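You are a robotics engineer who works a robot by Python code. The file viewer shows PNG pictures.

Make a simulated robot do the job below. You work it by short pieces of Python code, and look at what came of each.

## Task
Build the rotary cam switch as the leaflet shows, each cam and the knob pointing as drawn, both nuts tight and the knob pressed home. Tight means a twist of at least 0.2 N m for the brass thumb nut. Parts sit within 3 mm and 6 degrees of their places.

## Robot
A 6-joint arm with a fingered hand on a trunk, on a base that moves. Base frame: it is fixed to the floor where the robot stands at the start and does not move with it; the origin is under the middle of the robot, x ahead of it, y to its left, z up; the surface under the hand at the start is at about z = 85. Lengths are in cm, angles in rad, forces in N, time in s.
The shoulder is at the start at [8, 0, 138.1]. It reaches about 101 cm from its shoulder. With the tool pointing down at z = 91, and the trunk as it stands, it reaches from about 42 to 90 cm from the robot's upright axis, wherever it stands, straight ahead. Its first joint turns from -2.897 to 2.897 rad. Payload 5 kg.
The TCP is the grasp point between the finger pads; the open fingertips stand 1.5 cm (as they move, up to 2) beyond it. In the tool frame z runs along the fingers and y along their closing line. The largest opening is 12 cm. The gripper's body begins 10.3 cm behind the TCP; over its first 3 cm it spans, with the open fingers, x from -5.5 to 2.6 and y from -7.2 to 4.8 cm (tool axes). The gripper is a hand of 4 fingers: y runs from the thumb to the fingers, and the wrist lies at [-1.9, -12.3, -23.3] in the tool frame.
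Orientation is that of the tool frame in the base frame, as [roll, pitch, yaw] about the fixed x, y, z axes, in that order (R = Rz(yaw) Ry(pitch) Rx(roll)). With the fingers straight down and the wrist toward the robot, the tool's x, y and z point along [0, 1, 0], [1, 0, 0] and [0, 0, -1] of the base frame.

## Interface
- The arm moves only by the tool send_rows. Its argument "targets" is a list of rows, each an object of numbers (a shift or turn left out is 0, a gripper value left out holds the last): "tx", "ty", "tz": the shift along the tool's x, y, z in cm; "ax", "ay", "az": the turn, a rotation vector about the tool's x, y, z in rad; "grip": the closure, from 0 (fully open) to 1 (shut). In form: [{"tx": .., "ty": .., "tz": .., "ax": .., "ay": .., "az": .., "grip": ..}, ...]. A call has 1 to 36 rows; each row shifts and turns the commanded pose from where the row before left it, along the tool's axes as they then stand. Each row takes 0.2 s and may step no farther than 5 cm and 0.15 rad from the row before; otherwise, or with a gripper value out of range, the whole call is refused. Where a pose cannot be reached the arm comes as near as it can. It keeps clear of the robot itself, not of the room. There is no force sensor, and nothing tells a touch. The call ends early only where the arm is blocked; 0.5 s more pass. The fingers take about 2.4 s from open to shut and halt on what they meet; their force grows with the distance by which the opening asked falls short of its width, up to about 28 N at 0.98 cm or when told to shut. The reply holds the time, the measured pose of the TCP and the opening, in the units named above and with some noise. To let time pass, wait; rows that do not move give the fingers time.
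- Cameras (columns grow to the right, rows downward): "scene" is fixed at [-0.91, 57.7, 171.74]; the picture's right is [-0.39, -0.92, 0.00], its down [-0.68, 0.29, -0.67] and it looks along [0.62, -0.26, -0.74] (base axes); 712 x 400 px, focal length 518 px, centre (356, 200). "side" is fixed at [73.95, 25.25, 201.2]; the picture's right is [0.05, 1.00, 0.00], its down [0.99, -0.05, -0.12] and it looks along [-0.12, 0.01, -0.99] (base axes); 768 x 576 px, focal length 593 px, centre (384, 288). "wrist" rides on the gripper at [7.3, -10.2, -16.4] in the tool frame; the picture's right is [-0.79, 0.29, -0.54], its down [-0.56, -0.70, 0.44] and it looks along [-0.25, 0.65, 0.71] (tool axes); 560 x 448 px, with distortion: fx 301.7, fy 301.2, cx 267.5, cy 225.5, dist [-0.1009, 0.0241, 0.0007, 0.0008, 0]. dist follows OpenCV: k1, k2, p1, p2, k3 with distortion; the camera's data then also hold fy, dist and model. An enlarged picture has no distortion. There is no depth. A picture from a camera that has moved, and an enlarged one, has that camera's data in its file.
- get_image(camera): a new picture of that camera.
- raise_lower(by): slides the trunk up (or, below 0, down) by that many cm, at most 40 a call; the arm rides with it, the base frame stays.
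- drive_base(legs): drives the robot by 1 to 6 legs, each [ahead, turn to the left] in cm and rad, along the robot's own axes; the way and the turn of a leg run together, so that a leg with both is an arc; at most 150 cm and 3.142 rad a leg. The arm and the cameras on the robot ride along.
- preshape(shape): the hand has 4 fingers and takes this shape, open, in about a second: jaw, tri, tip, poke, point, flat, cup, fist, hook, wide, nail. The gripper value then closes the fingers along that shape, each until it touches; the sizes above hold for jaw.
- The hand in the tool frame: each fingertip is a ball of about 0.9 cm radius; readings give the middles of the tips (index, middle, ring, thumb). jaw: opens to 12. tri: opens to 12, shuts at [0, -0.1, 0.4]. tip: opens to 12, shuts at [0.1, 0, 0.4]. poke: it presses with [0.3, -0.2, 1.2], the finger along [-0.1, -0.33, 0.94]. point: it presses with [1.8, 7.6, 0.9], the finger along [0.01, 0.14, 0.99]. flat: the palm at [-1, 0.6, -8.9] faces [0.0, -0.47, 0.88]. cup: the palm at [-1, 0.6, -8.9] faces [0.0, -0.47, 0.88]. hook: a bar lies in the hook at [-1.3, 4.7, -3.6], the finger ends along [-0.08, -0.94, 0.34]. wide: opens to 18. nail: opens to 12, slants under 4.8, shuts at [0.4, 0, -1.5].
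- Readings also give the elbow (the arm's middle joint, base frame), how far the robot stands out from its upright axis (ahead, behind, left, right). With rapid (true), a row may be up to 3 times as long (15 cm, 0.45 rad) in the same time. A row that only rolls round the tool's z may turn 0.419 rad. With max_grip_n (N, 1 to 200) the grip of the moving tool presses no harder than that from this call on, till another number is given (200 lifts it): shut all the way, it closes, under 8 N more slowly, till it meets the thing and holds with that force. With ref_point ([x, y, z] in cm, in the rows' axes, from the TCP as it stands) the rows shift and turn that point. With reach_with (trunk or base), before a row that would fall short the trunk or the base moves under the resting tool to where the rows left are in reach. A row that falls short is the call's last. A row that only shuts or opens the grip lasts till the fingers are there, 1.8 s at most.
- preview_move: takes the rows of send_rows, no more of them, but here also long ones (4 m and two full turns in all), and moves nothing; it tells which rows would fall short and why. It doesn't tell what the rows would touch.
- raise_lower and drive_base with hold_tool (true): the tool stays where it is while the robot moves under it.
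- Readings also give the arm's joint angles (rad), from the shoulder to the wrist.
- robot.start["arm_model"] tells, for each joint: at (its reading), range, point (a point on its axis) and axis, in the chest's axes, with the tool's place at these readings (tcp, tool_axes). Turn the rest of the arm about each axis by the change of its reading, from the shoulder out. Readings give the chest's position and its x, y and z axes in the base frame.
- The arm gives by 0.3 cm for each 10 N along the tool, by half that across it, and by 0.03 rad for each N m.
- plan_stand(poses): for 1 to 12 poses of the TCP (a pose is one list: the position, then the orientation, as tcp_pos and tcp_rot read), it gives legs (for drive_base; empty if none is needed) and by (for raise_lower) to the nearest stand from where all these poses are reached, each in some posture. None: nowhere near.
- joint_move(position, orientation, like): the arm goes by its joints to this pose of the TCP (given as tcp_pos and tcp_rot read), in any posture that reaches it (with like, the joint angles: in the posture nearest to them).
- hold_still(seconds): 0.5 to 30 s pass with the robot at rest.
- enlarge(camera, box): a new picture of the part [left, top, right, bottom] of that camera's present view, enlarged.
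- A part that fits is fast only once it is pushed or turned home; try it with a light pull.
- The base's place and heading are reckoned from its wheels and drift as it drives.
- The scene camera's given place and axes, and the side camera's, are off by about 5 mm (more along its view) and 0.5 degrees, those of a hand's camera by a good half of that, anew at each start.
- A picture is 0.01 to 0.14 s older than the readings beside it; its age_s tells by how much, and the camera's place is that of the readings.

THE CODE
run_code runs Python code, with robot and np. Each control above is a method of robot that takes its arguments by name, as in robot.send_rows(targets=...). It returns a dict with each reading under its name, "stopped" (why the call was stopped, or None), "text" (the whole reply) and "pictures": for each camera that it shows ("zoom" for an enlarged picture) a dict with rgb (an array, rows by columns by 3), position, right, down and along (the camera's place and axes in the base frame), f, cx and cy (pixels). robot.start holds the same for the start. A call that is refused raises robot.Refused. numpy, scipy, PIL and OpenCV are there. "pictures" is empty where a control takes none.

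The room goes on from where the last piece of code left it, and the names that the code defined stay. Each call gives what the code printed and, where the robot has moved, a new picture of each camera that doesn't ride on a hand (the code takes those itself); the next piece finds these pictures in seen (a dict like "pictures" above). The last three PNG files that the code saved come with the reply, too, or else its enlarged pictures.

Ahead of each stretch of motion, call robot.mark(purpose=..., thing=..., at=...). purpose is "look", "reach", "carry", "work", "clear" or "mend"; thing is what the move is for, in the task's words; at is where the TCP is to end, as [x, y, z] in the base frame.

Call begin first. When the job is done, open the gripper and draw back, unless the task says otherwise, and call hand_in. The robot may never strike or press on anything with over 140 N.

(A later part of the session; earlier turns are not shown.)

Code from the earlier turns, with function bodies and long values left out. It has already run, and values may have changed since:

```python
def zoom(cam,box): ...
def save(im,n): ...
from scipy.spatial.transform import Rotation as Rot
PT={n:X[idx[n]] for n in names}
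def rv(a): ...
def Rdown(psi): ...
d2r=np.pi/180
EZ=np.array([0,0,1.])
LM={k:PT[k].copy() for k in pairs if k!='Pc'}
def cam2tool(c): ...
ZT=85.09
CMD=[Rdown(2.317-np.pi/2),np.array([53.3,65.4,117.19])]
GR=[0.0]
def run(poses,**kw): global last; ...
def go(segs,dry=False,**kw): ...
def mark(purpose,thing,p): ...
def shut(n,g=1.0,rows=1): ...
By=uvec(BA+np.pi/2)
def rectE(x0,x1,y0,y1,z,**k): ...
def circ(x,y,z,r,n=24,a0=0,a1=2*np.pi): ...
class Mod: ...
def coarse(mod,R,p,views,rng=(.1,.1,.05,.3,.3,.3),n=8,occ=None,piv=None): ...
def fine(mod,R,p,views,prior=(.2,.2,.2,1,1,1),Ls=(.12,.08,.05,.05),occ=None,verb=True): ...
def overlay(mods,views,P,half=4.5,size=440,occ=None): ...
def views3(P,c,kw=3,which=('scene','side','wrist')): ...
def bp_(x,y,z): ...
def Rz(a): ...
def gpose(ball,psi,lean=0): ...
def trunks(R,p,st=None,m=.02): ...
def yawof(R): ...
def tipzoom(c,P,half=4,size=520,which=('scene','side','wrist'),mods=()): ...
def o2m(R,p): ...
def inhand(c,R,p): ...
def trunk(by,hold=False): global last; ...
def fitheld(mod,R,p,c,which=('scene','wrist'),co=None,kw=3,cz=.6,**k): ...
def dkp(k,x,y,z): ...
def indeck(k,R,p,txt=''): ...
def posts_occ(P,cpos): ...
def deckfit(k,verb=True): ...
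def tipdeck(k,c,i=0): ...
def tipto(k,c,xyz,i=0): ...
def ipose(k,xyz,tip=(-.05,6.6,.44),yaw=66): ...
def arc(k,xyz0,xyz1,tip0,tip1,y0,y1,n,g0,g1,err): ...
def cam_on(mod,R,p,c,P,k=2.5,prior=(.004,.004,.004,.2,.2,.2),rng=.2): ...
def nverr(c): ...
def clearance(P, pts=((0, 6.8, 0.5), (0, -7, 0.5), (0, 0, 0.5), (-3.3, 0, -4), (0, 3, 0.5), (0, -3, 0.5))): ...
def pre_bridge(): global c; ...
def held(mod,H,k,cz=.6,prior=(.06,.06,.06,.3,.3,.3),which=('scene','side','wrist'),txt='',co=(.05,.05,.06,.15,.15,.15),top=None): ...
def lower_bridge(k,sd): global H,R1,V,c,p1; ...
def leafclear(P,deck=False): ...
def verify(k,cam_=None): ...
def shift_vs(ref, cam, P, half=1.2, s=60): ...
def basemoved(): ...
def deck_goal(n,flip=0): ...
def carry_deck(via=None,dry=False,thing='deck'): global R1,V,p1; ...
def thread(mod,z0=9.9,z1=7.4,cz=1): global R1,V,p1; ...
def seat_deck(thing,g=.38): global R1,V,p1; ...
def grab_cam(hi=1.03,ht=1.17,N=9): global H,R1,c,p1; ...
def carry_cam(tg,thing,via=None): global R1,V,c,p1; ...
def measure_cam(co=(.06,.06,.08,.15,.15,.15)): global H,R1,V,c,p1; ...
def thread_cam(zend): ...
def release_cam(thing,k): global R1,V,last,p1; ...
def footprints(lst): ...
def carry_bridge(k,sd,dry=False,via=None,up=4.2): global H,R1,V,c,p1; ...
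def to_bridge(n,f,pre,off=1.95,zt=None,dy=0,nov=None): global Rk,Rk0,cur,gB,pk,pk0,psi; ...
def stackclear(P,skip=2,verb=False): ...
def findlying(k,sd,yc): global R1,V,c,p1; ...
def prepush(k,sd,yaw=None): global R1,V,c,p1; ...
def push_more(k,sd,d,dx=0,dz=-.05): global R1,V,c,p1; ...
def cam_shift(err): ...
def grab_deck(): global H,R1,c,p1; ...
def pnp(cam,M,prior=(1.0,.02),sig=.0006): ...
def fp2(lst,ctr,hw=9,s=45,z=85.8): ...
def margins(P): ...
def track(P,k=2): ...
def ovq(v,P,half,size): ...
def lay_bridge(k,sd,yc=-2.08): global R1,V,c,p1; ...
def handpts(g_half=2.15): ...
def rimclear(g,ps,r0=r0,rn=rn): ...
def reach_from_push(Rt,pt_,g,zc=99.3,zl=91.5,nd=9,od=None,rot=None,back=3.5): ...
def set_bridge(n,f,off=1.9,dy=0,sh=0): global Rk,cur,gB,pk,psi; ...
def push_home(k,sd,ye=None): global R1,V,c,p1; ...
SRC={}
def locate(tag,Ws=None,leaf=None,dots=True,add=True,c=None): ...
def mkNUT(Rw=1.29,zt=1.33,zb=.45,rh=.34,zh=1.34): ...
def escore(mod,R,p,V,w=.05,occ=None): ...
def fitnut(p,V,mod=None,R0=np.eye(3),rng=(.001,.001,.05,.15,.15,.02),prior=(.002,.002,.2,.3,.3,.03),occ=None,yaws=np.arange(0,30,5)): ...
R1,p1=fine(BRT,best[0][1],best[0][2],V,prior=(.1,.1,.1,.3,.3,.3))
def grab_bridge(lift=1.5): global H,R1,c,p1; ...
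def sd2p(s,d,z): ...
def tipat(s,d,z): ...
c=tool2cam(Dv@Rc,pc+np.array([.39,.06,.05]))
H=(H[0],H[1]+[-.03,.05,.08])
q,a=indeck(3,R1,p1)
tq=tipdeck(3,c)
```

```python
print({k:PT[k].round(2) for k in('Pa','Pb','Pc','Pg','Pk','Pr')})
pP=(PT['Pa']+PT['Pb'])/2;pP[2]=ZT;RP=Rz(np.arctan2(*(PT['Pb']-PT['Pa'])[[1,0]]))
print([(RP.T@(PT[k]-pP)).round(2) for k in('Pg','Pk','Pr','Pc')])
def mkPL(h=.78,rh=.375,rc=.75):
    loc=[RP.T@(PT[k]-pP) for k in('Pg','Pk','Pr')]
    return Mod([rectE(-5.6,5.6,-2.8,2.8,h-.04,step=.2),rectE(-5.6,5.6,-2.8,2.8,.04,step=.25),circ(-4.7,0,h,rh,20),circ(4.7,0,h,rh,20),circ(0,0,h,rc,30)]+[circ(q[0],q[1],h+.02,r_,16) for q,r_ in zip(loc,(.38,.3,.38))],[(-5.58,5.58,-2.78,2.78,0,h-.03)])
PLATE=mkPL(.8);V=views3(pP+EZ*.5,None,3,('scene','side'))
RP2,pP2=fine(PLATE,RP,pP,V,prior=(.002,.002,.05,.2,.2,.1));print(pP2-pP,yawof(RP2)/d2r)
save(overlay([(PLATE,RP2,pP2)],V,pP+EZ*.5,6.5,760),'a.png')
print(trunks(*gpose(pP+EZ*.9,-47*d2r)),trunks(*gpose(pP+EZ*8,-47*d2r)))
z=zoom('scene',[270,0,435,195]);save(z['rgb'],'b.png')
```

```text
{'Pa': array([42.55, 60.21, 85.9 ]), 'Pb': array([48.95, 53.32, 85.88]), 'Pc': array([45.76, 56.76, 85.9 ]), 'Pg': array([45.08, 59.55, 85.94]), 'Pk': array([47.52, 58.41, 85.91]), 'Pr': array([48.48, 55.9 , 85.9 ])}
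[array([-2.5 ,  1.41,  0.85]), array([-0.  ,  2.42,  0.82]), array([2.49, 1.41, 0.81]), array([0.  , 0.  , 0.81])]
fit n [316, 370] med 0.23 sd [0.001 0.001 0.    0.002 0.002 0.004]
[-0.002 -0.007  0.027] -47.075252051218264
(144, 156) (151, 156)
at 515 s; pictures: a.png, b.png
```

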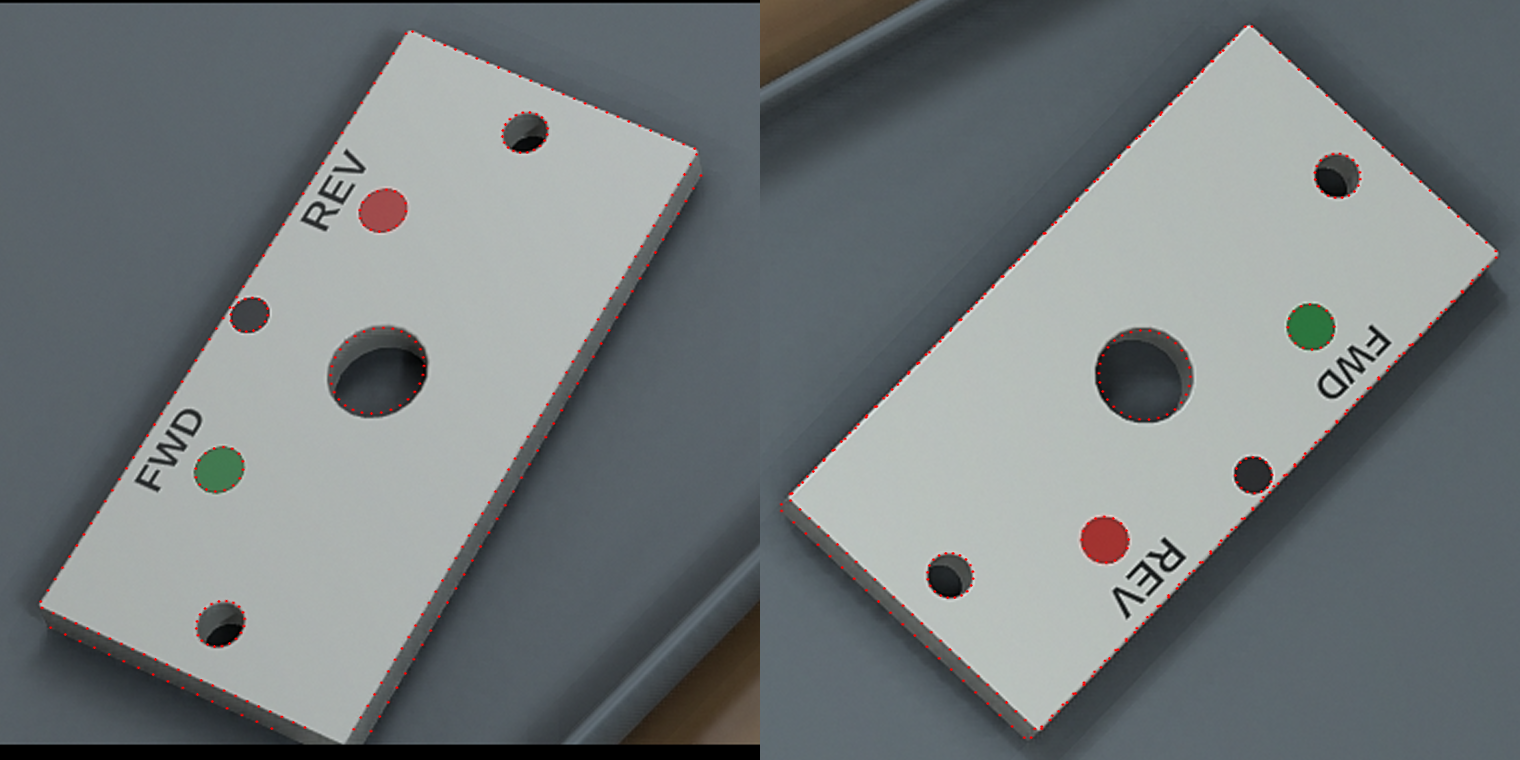

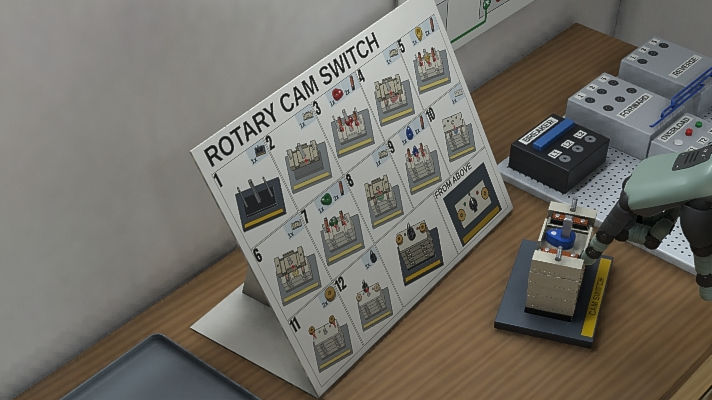

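```python
PLATE=mkPL(.8,rc=.79);RP,pP=RP2,np.array([pP2[0],pP2[1],ZT])
Rc,pc=o2m(*CMD);mark('clear','contact bridge',pc-By*3+EZ*5)
go([dict(R=Rc,p=pc-By*3,n=4,ramp=1.5)]);trunk(5.2)
r=robot.preshape(shape='tri');last=r;GR[0]=0;print(r['fingertips'],r['finger_gap'])
verify(3)
cur='plate';psi=yawof(RP);Rg=Rdown(psi);pg=pP+EZ*1.27;Rc,pc=o2m(*CMD);pe=pg+EZ*2.0
segs=[dict(R=Rg,p=[*pe[:2],pc[2]],ramp=4,v=4.2),dict(R=Rg,p=[*pe[:2],90.5],ov=16,n=12),dict(R=Rg,p=pe,ov=4,n=5)]
P=go(segs,dry=True);print(stackclear(P,0),leafclear(P),track(P),margins(P))
```

```text
t 516.0 rows 4 tcpM [67.195 -9.678 94.359] meas-cmd [ 0.261 -0.206 -0.017] [ 0.002 -0.005 -0.   ] gap 11.79 trunk 144.93
t 517.2 trunk [10.17, 8.29, 150.15] meas-cmd [ 0.191 -0.166 -0.177] [ 0.001 -0.004 -0.   ] None
[[1.13, 6.8, 0.38], [-1.2, 6.41, 0.52], [-3.32, -0.79, -6.63], [0.06, -6.96, 0.21]] 11.57
deck in base frame: pos [0.042 0.049 5.403] rpy deg [0.04 0.01 0.1 ]
 in deck: pos [-3.276 -0.001  0.424] roll,pitch,yaw [ 1.3  0.3 -1. ]
 in deck: pos [3.313 0.02  0.405] roll,pitch,yaw [-1.7  0.2 -1.8]
rows 22 margin,elbow (np.float64(0.1108903762707949), np.float64(109.24765728204241)) max step 4.193161833144173 0.09056639659870695
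3.6 13.7 [[66.8, -9.0, 99.6], [65.5, -5.1, 99.6], [63.2, 2.2, 99.6], [60.7, 10.0, 98.8], [58.2, 17.8, 97.0], [55.7, 25.6, 95.0], [53.2, 33.4, 93.1], [50.7, 41.2, 91.3], [48.2, 49.0, 90.5], [46.4, 54.8, 89.8], [45.7, 56.8, 88.5]] [0.26, 0.27, 0.29, 0.32, 0.37, 0.43, 0.45, 0.4, 0.38, 0.38, 0.38, 0.4, 0.45, 0.4, 0.31, 0.24, 0.17, 0.12, 0.11, 0.12, 0.13, 0.14]
at 518 s; pictures: scene, side, a.png
```

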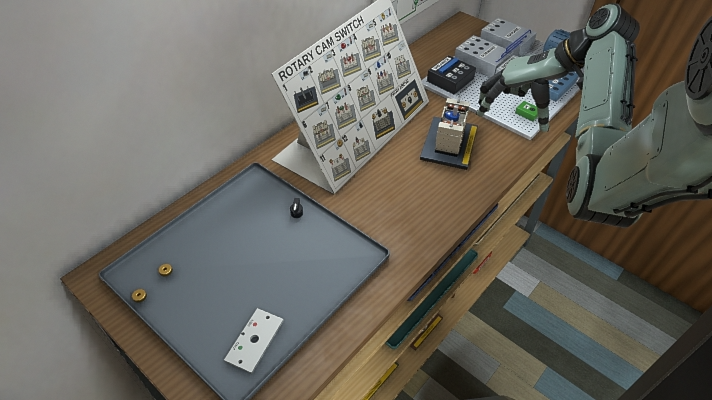

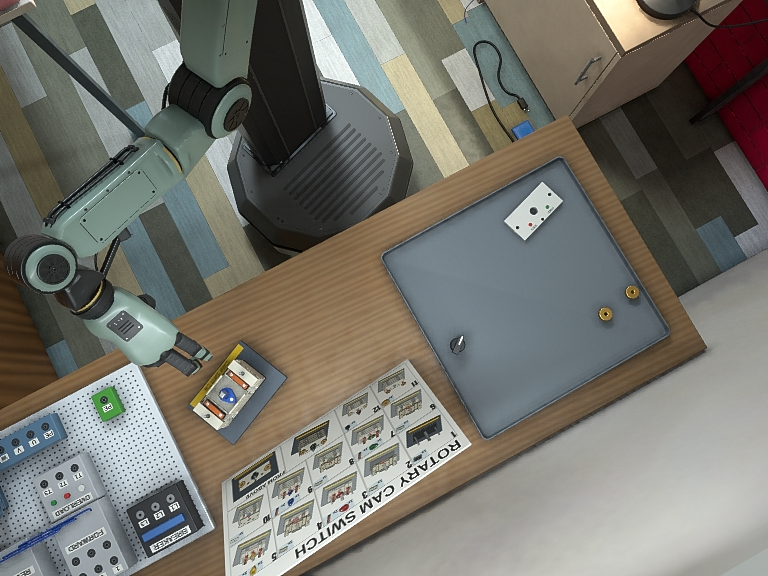

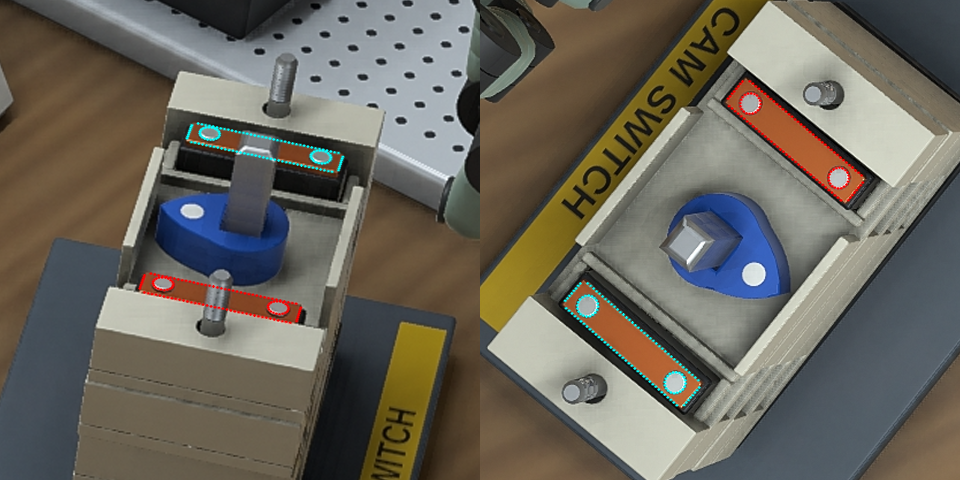

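```python
mark('reach','cover plate',pg);go(segs,max_grip_n=20)
c=locate('platepre');c=cam_on(PLATE,RP,pP,c,pP+EZ*.5,k=2.2,rng=.05);print(nverr(c),last['fingertips'])
Rt,pt=cam2tool(c);print(((np.array(last['fingertips'])@Rt.T+pt-pP)@RP).round(2))
save(tipzoom(c,pP+EZ*1.5,half=9,size=620,mods=[(PLATE,RP,pP)]),'a.png')
```

```text
t 523.1 rows 22 tcpM [46.192 56.588 88.323] meas-cmd [ 0.44  -0.174 -0.037] [-0.001  0.001 -0.001] gap 11.85 trunk 150.15
platepre 3 err px 0.05 tool(vision)-cmd [ 0.417 -0.243 -0.051] [-0.011  0.008 -0.002]
[ 0.408 -0.169  0.07 ] [[1.13, 6.8, 0.38], [-1.11, 6.86, 0.53], [-3.32, -0.79, -6.63], [0.06, -6.96, 0.21]]
[[ 7.2   1.27  2.94]
 [ 7.25 -0.97  2.8 ]
 [-0.39 -3.12  9.99]
 [-6.56  0.26  3.15]]
at 523 s; pictures: scene, side, a.png
```

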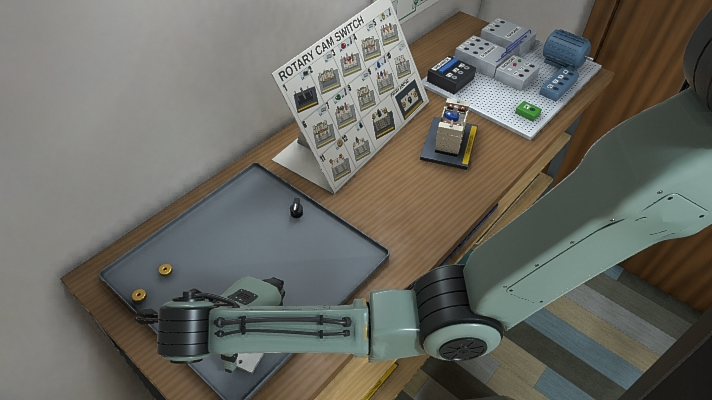

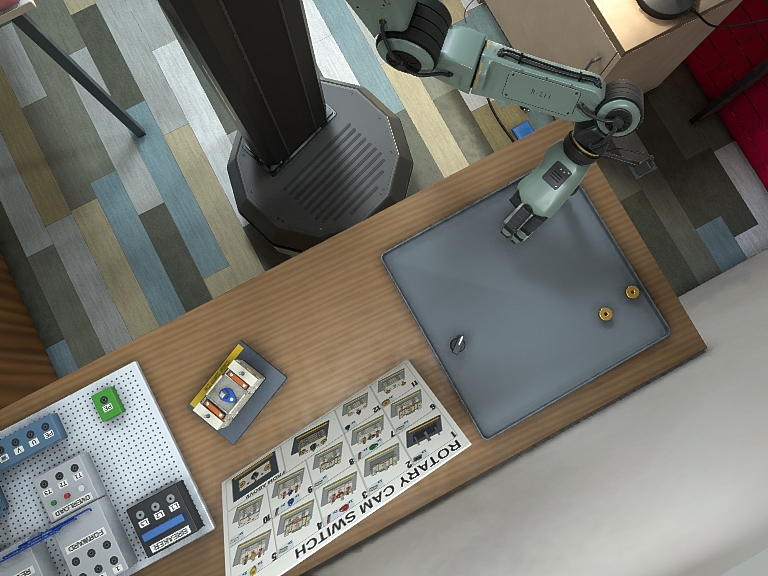

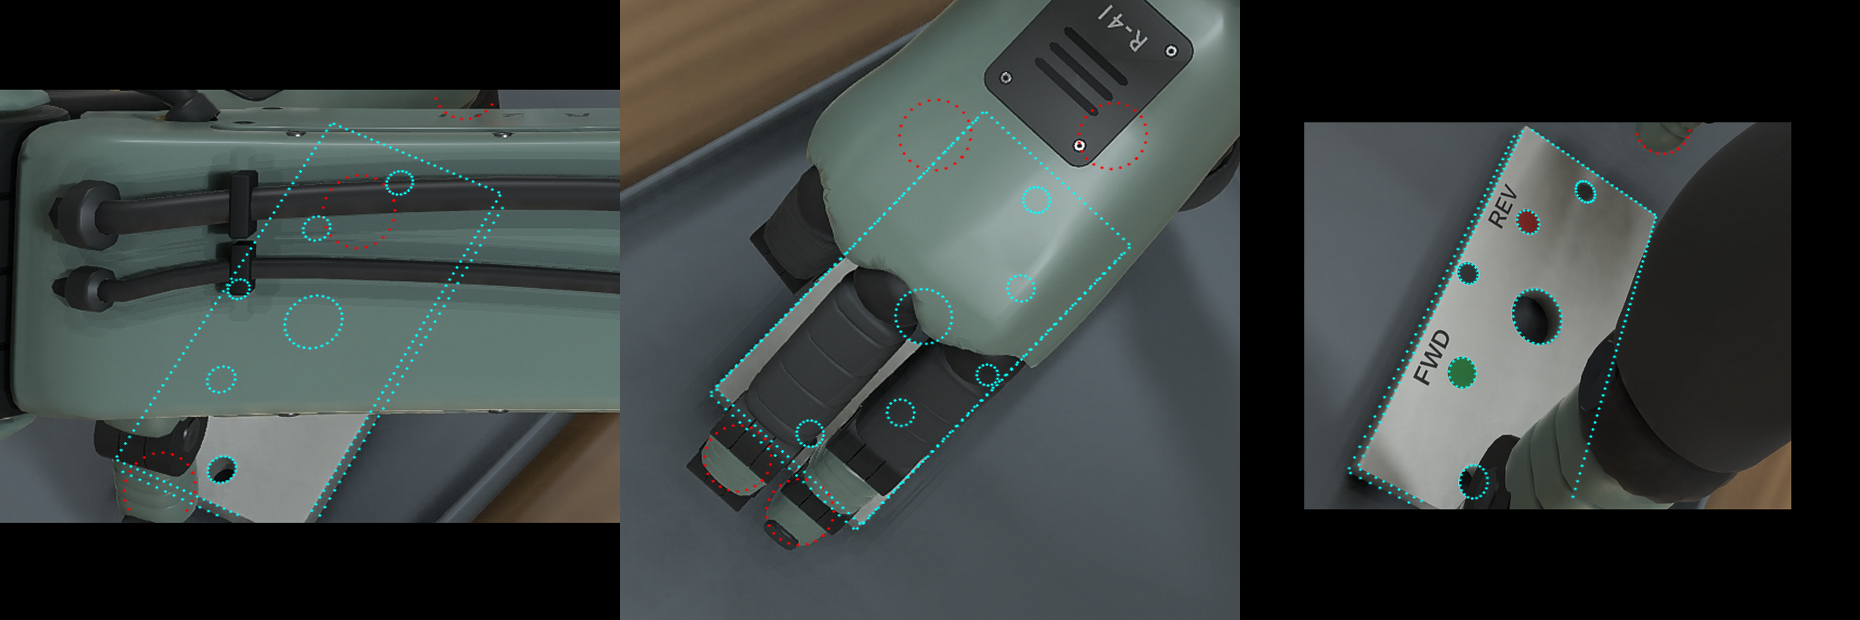

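```python
c=cam_on(PLATE,RP,pP,cam_shift(np.array([.42,-.17,0])),pP+EZ*.5,k=1.8,rng=.05,prior=(.01,.01,.01,.2,.2,.2))
Rt,pt=cam2tool(c);Rc,pc=o2m(*CMD);print(nverr(c),Rot.from_matrix(Rt@Rc.T).as_rotvec())
T=(np.array(last['fingertips'])@Rt.T+pt-pP)@RP;print(T.round(2))
f_=T[:2].mean(0);t_=T[3];a=((t_[2]-f_[2])-.1)/(f_[0]-t_[0]);D=rv(RP[:,1]*-a);print(a)
m_=(f_+t_)/2;piv=pP+RP@m_;d=RP@(np.array([-.04,0,1.0])-m_)
print(((np.array([pP+RP@t for t in T])-piv)@D.T+piv+d-pP)@RP)
go([dict(R=D@Rc,p=piv+D@(pc-piv)+d*[1,1,0]+EZ*d[2]*.35,n=3,ramp=1),dict(R=D@Rc,p=piv+D@(pc-piv)+d,n=4,ov=1,ramp=1.5)])
c=cam_on(PLATE,RP,pP,cam_shift(nverr(c)*0+np.array([.42,-.17,0])),pP+EZ*.5,k=1.8,rng=.1,prior=(.01,.01,.01,.2,.2,.2))
Rt,pt=cam2tool(c);print(nverr(c),last['fingertips']);print(((np.array(last['fingertips'])@Rt.T+pt-pP)@RP).round(2))
save(tipzoom(c,pP+EZ*1,half=9,size=620,mods=[(PLATE,RP,pP)]),'a.png')
```

```text
[ 0.405 -0.168  0.076] [-0.001  0.008 -0.004]
[[ 7.2   1.27  2.94]
 [ 7.25 -0.97  2.79]
 [-0.38 -3.12  9.99]
 [-6.56  0.26  3.16]]
0.014308715867918882
[[ 6.829  1.069  1.021]
 [ 6.882 -1.172  0.879]
 [-0.851 -3.328  7.966]
 [-6.936  0.052  1.05 ]]
t 524.5 rows 6 tcpM [45.669 56.805 86.529] meas-cmd [ 0.33  -0.086  0.188] [ 0.004  0.003 -0.001] gap 11.85 trunk 150.15
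[ 0.33  -0.086  0.257] [[1.13, 6.8, 0.38], [-1.01, 6.97, 0.52], [-3.32, -0.79, -6.63], [0.06, -6.96, 0.21]]
[[ 6.72  1.07  1.16]
 [ 6.88 -1.07  1.02]
 [-0.92 -3.35  8.14]
 [-7.05  0.06  1.27]]
at 524 s; pictures: scene, side, a.png
```

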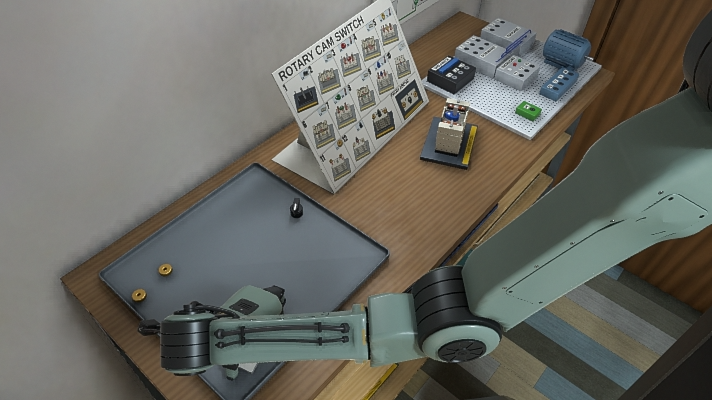

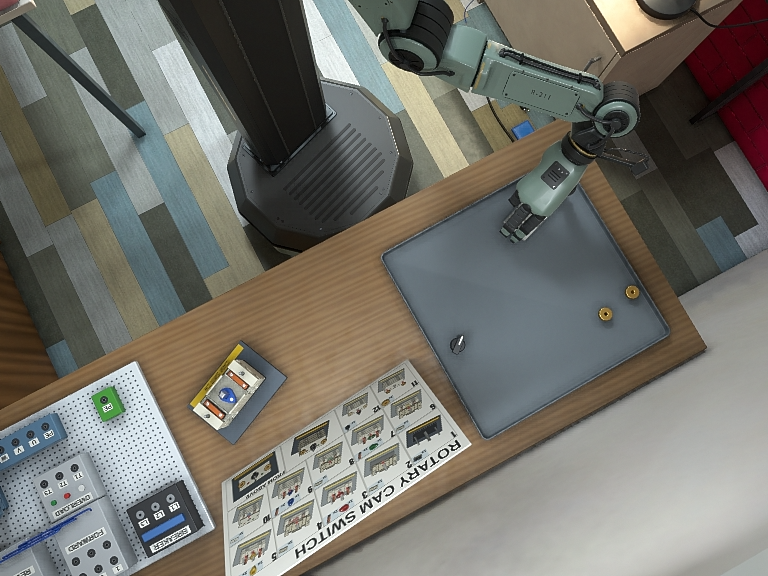

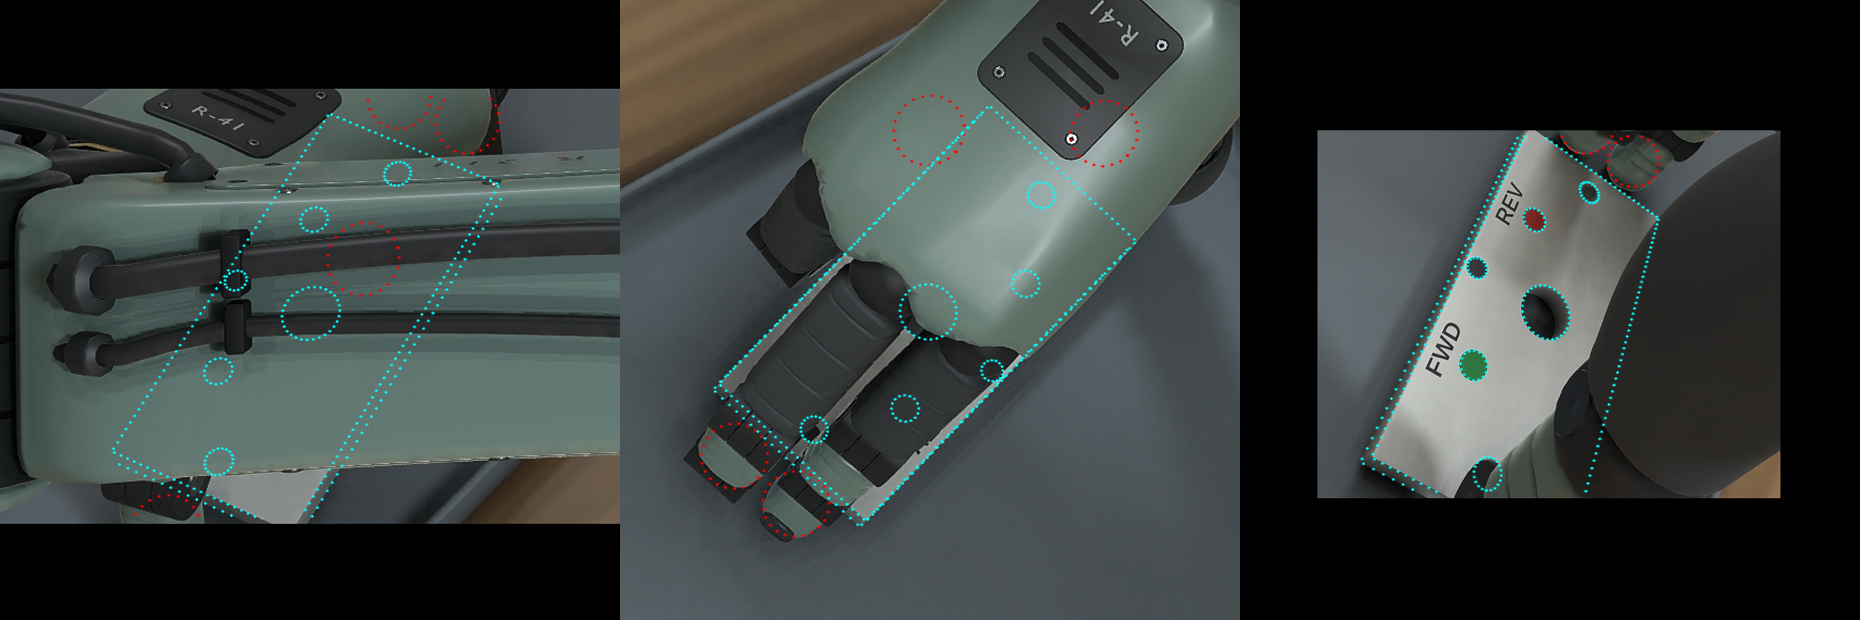

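```python
Rc,pc=o2m(*CMD);go([dict(R=Rc,p=pc-EZ*.19+RP[:,0]*.06,n=1)])
r=shut(12);print(r['fingertips'])
c=cam_on(PLATE,RP,pP,cam_shift(np.array([.35,-.1,.25])),pP+EZ*.5,k=1.8,rng=.2,prior=(.01,.01,.01,.2,.2,.2));Rt,pt=cam2tool(c)
print(((np.array(last['fingertips'])@Rt.T+pt-pP)@RP).round(2));H=inhand(c,RP,pP);print(H[1])
for k_ in('Pa','Pb','Pg','Pk','Pr'):LM.pop(k_,None)
Rc,pc=o2m(*CMD);r=go([dict(R=Rc,p=pc+EZ*2,n=3,ramp=1)]);print(r['fingertips'])
c=cam_shift(np.array([.35,-.1,.1]));Rt,pt=cam2tool(c)
R1,p1,V=fitheld(PLATE,Rt@H[0],pt+Rt@H[1],c,which=('wrist',),kw=1.8,cz=.5,co=(.03,.03,.02,.1,.1,.2),prior=(.03,.03,.05,.2,.2,.2))
h=inhand(c,R1,p1);print(p1-pP,'slip',h[1]-H[1],Rot.from_matrix(H[0].T@h[0]).as_rotvec()/d2r);H=h
save(overlay([(PLATE,R1,p1)],V,p1+EZ*.5,8,560),'a.png')
```

```text
t 525.1 rows 1 tcpM [45.689 56.806 86.459] meas-cmd [ 0.31  -0.041  0.307] [-0.002 -0.005  0.   ] gap 11.71 trunk 150.15
t 525.8 rows 1 tcpM [45.862 56.648 86.399] meas-cmd [ 0.48  -0.201  0.247] [-0.002 -0.005  0.   ] gap 11.18 trunk 150.11
[[1.06, 6.37, 0.49], [-1.07, 6.36, 0.36], [-3.32, -0.79, -6.63], [0.01, -6.61, 0.27]]
[[ 6.52  0.91  1.02]
 [ 6.49 -1.22  1.13]
 [-0.79 -3.44  8.01]
 [-6.47 -0.    1.05]]
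[ 0.076 -0.155  1.409]
t 526.9 rows 3 tcpM [45.76  56.713 88.212] meas-cmd [ 0.379 -0.135  0.061] [ 0.001 -0.001 -0.002] gap 9.68 trunk 150.19
[[1.14, 5.74, 0.52], [-1.09, 5.34, 0.57], [-3.32, -0.79, -6.63], [0.01, -5.83, 0.48]]
fit n [247] med 0.2 sd [0.003 0.003 0.001 0.004 0.014 0.023]
[-0.184  0.279 -0.043] slip [ 0.004 -0.217  1.79 ] [ 0.228 -0.308 -0.807]
at 528 s; pictures: scene, side, a.png
```

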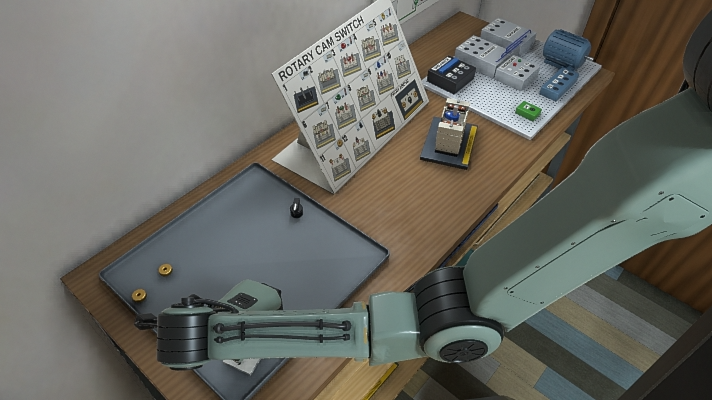

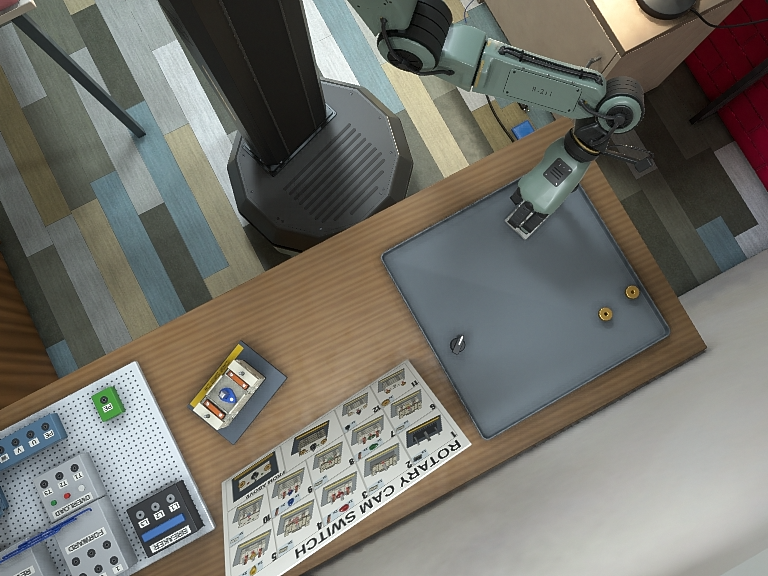

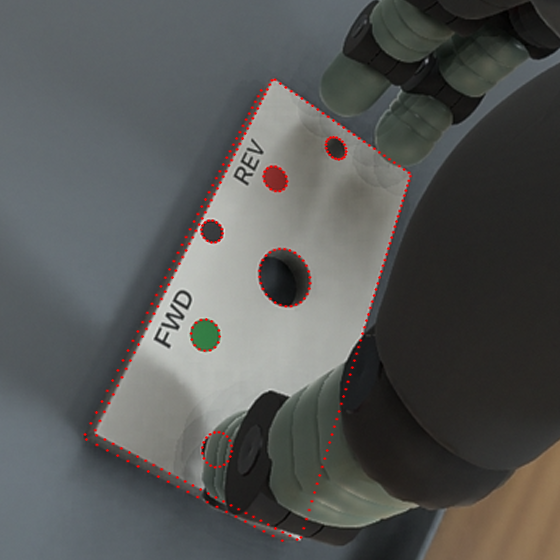

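```python
mark('mend','cover plate',pg)
V=views3(pP+EZ*.5,c,1.8,('scene','side','wrist'))
RP,pP=Rz(yawof(R1)),np.array([p1[0],p1[1],ZT])
run([(CMD[0],CMD[1],0.)],max_grip_n=20)
def platetips(e):
    global c
    c=cam_on(PLATE,RP,pP,cam_shift(np.array(e)),pP+EZ*.5,k=1.8,rng=.15,prior=(.01,.01,.01,.2,.2,.2));Rt,pt=cam2tool(c)
    tp=np.array(last['fingertips']);tp[:2,2]=.45;tp[3,2]=.22
    T=(tp@Rt.T+pt-pP)@RP;print(nverr(c),T[[0,1,3]].round(2).tolist());return T
T=platetips([.35,-.1,.1]);Rc,pc=o2m(*CMD)
f_=T[:2].mean(0);t_=T[3];a=((t_[2]-f_[2])-.03)/(f_[0]-t_[0]);D=rv(RP[:,1]*-a);print(a)
m_=(f_+t_)/2;piv=pP+RP@m_;d=RP@(np.array([-.04,0,1.0])-m_);print(d)
go([dict(R=D@Rc,p=piv+D@(pc-piv)+d*[1,1,0]+EZ*d[2]*.35,n=3,ramp=1),dict(R=D@Rc,p=piv+D@(pc-piv)+d,n=4,ov=1,ramp=1.5)])
T=platetips([.35,-.1,.2])
save(tipzoom(c,pP+EZ*1,half=9,size=620,mods=[(PLATE,RP,pP)],which=('side','wrist')),'a.png')
```

```text
t 531.9 rows 1 tcpM [45.77  56.693 88.212] meas-cmd [ 0.389 -0.155  0.061] [ 0.001 -0.001 -0.002] gap 11.53 trunk 150.19
[ 0.364 -0.107  0.149] [[7.24, 1.13, 2.81], [7.14, -1.16, 2.81], [-6.48, -0.1, 2.94]]
0.006780092206967244
[-0.227  0.328 -1.875]
t 533.6 rows 6 tcpM [45.544 57.124 86.49 ] meas-cmd [ 0.392 -0.053  0.216] [ 0.004 -0.002 -0.002] gap 11.52 trunk 150.19
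[ 0.322 -0.049  0.287] [[6.78, 1.19, 1.1], [6.82, -1.08, 1.1], [-7.07, -0.01, 1.17]]
at 534 s; pictures: scene, side, a.png
```

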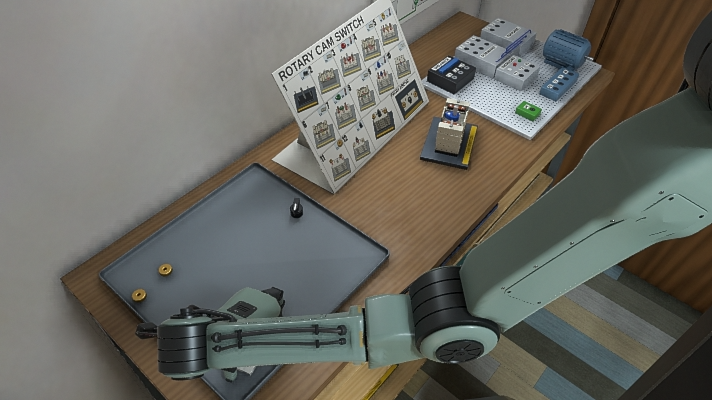

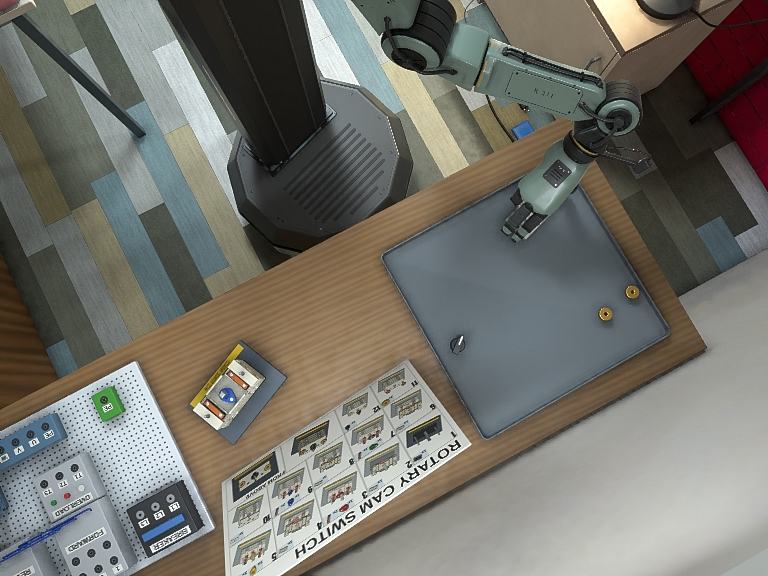

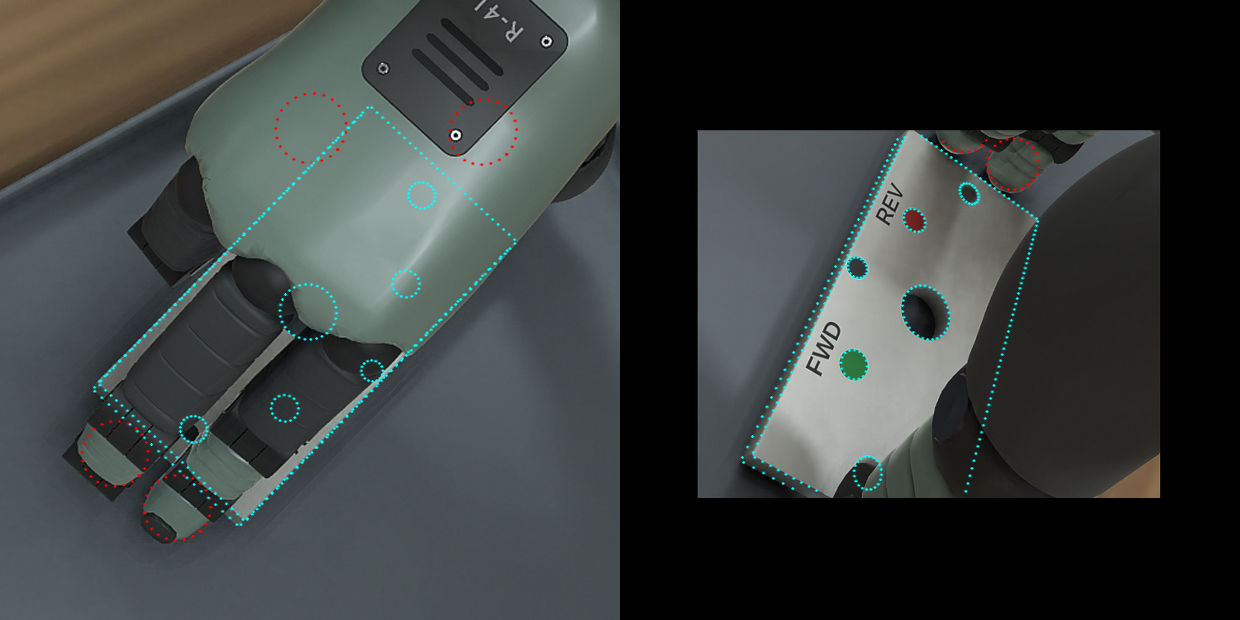

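```python
r=shut(12,rows=6);print(r['fingertips']);T=platetips([.35,-.1,.25])
R2,p2=fine(PLATE,RP,pP,views3(pP+EZ*.5,None,3,('scene','side')),prior=(.01,.01,.03,.2,.2,.02));print(p2-pP)
save(tipzoom(c,pP+RP@[5.8,0,1],half=3.5,size=560,mods=[(PLATE,RP,pP)],which=('side','wrist')),'a.png')
```

```text
t 535.3 rows 6 tcpM [45.524 57.164 86.51 ] meas-cmd [ 0.372 -0.013  0.236] [0.    0.001 0.   ] gap 10.66 trunk 150.19
[[1.13, 6.28, 0.54], [-1.11, 6.32, 0.52], [-3.32, -0.74, -7.49], [-0.05, -6.21, 0.43]]
[ 0.382 -0.059  0.31 ] [[6.21, 1.13, 1.14], [6.24, -1.11, 1.13], [-6.28, 0.01, 1.18]]
fit n [33, 130] med 0.39 sd [0.007 0.005 0.001 0.01  0.01  0.019]
[ 0.014 -0.077  0.082]
at 535 s; pictures: scene, side, a.png
```

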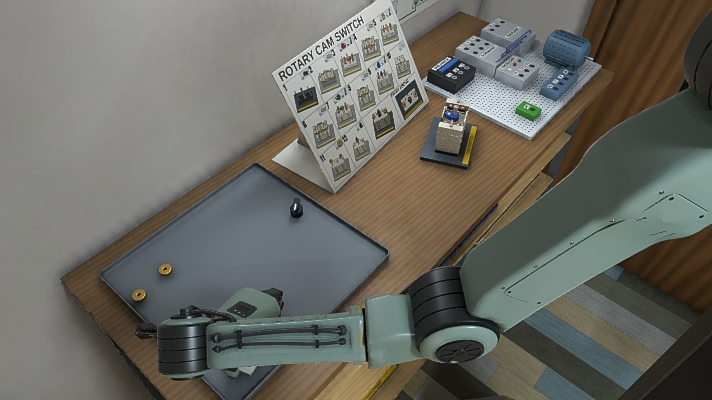

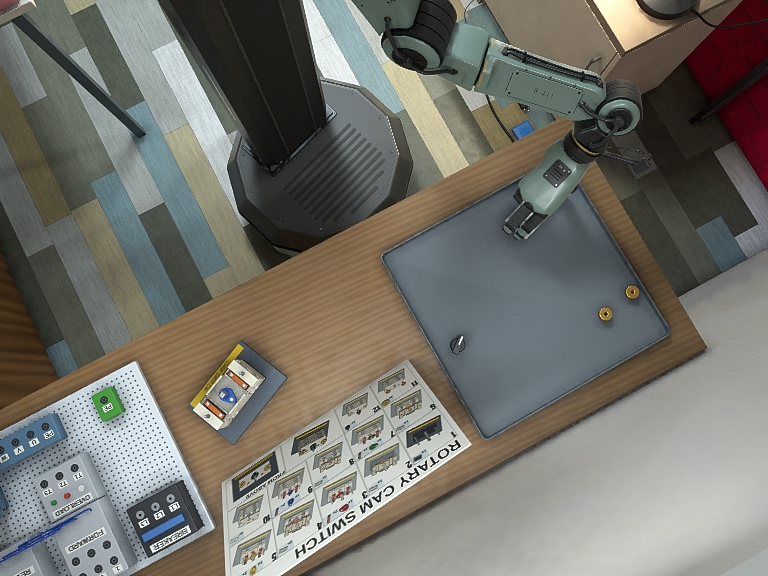

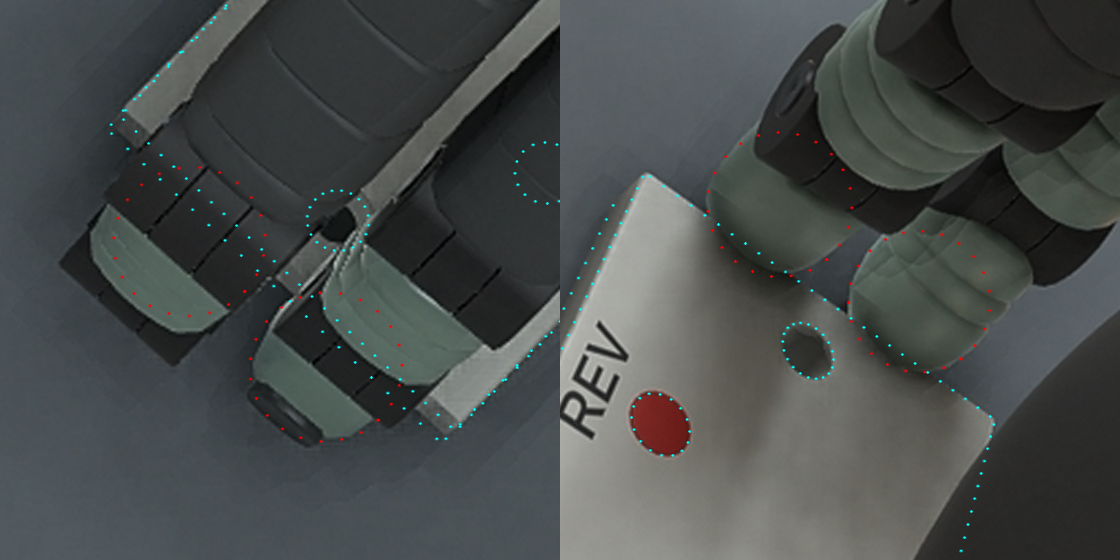

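```python
H=inhand(c,RP,pP);mark('carry','cover plate',bp_(0,0,8.6))
Rc,pc=o2m(*CMD);r=go([dict(R=Rc,p=pc+EZ*1.6,n=4,ramp=1.5)]);print(r['fingertips'])
c=cam_shift(np.array([.37,-.08,.12]));Rt,pt=cam2tool(c)
R1,p1,V=fitheld(PLATE,Rt@H[0],pt+Rt@H[1],c,which=('wrist',),kw=1.8,cz=.5,co=(.03,.03,.02,.1,.1,.2),prior=(.03,.03,.05,.2,.2,.2))
h=inhand(c,R1,p1);print(p1-pP,'slip',h[1]-H[1],Rot.from_matrix(H[0].T@h[0]).as_rotvec()/d2r);H=h
save(overlay([(PLATE,R1,p1)],V,p1+EZ*.5,8,560),'a.png')
```

```text
t 536.4 rows 4 tcpM [45.513 57.161 87.903] meas-cmd [ 0.362 -0.016  0.029] [ 0.003 -0.    -0.002] gap 10.46 trunk 150.19
[[0.99, 5.53, 0.65], [-1.18, 6.35, 0.51], [-3.31, -0.44, -7.62], [-0.03, -5.41, 0.48]]
fit n [229] med 0.23 sd [0.005 0.004 0.001 0.01  0.026 0.036]
[ 0.479 -0.597  1.085] slip [-0.028  0.739  0.341] [-2.477  4.098 -0.793]
at 536 s; pictures: scene, side, a.png
```

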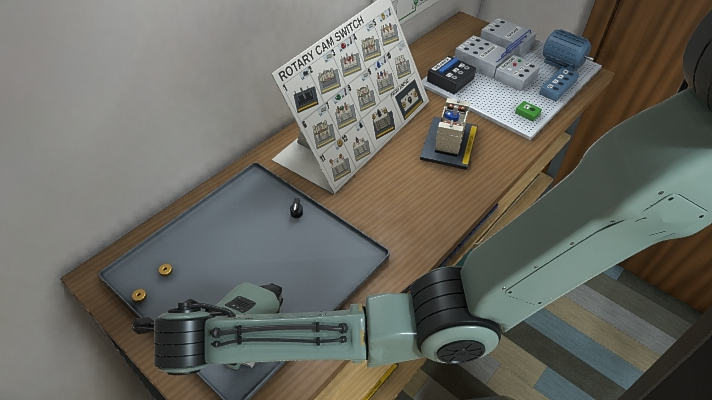

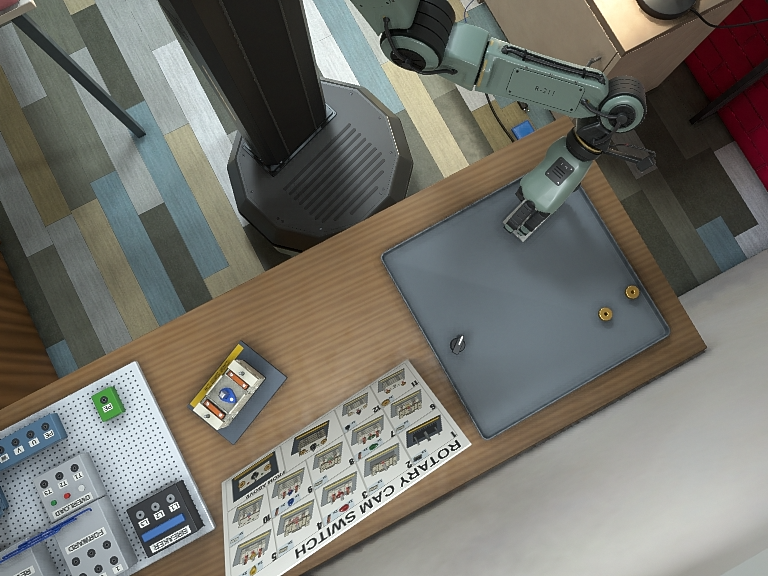

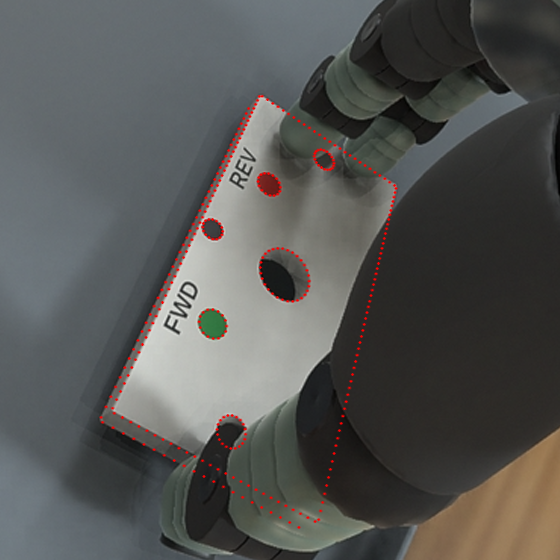

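```python
V=views3(pP+EZ*.5,c,1.8,('scene','side','wrist'));best=[]
for R0_,p0_ in((R1,p1),(RP,pP),(RP,np.array([p1[0],p1[1],ZT])),(RP,pP+RP[:,0]*1.5)):
    R2,p2=coarse(PLATE,R0_,p0_,V[2:],rng=(.03,.03,.03,.3,.3,.2),n=4);best.append((escore(PLATE,R2,p2,V[2:]),R2,p2))
print([round(b[0]) for b in best]);_,R2,p2=max(best,key=lambda b:b[0]);R2,p2=fine(PLATE,R2,p2,V[2:],prior=(.05,.05,.05,.3,.3,.3));print(p2-pP,Rot.from_matrix(RP.T@R2).as_rotvec()/d2r)
save(overlay([(PLATE,R2,p2)],V,p2+EZ*.5,8,560),'a.png')
```

```text
[1334, 1307, 1296, 1282]
fit n [232] med 0.28 sd [0.004 0.004 0.001 0.01  0.026 0.037]
[ 0.486 -0.614  1.062] [-2.776  3.575 -0.32 ]
at 536 s; pictures: a.png
```

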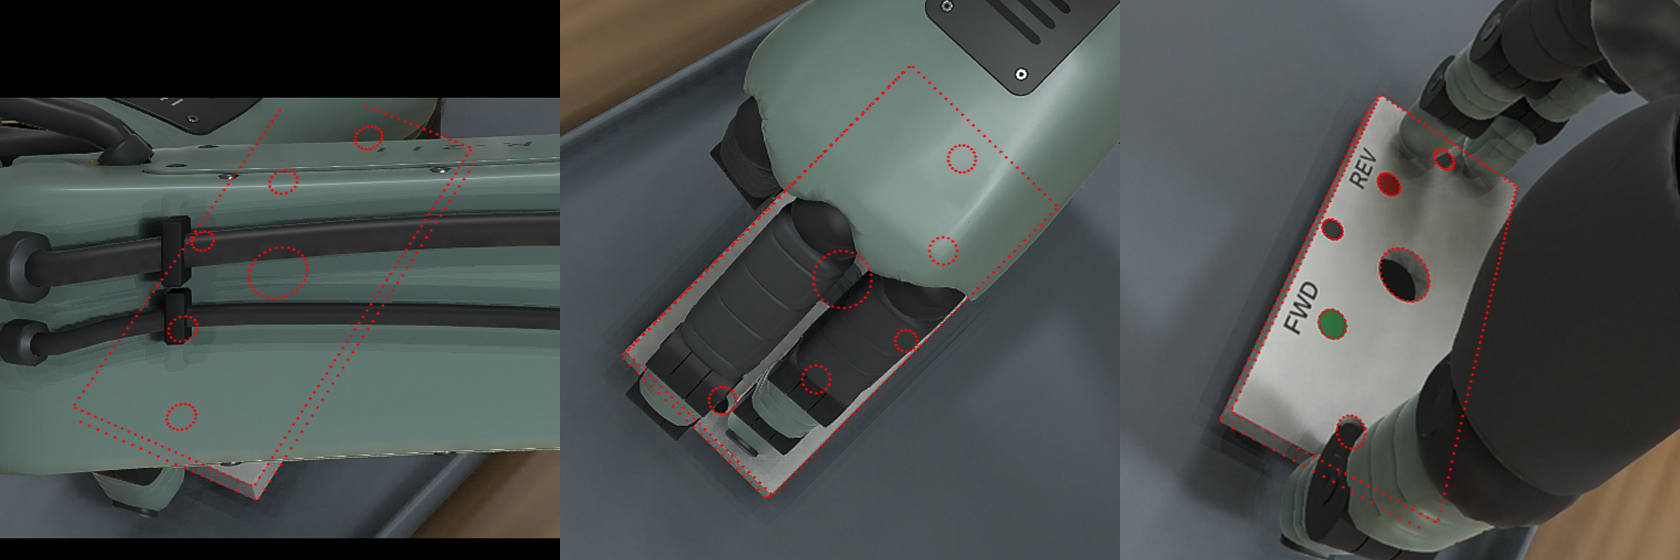

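```python
mark('mend','cover plate',pg);Rc,pc=o2m(*CMD)
D=rv(RP[:,1]*-.04);piv=pP+RP@[-6,0,1.4+1.1]
go([dict(R=D@Rc,p=piv+D@(pc-piv)-EZ*1.4,n=4,ramp=1.5)]);run([(CMD[0],CMD[1],0.)],max_grip_n=20)
go([dict(R=Rc,p=pc+EZ*.8+RP[:,0]*.6,n=4,ramp=1.5)])
r=robot.preshape(shape='tip');last=r;GR[0]=0;print(r['fingertips'])
c=cam_shift(np.array([.37,-.08,.12]));V=views3(pP+EZ*.5,c,1.8,('scene','side','wrist'))
R2,p2=coarse(PLATE,RP,pP+RP[:,0]*.7,V[1:],rng=(.001,.001,.03,.3,.3,.01),n=6);R2,p2=fine(PLATE,R2,p2,V,prior=(.001,.001,.05,.3,.3,.003));print(p2-pP,(yawof(R2)-yawof(RP))/d2r)
RP,pP=Rz(yawof(R2)),np.array([p2[0],p2[1],ZT]);T=platetips([.37,-.08,.12])
save(tipzoom(c,pP+EZ*1,half=9,size=620,mods=[(PLATE,RP,pP)]),'a.png')
```

```text
t 537.6 rows 4 tcpM [45.443 57.152 86.921] meas-cmd [ 0.303 -0.035  0.222] [ 0.    -0.004 -0.004] gap 10.45 trunk 150.05
t 542.7 rows 1 tcpM [45.484 57.143 86.78 ] meas-cmd [ 0.343 -0.045  0.082] [ 0.003 -0.    -0.002] gap 11.27 trunk 150.05
t 544.4 rows 4 tcpM [46.023 56.525 88.643] meas-cmd [ 0.461 -0.212 -0.03 ] [ 0.001  0.004 -0.002] gap 11.27 trunk 149.97
[[0.01, 6.45, 0.53], [-1.09, -0.34, -5.31], [-3.4, -0.81, -6.55], [0.04, -7.01, 0.23]]
fit n [76, 172, 262] med 0.63 sd [0.002 0.001 0.001 0.003 0.004 0.007]
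[ 0.545 -0.695 -0.022] -0.9581020752139405
[ 0.366 -0.111  0.148] [[6.12, 0.15, 3.37], [-0.65, -1.05, 3.28], [-7.34, -0.01, 3.41]]
at 546 s; pictures: scene, side, a.png
```

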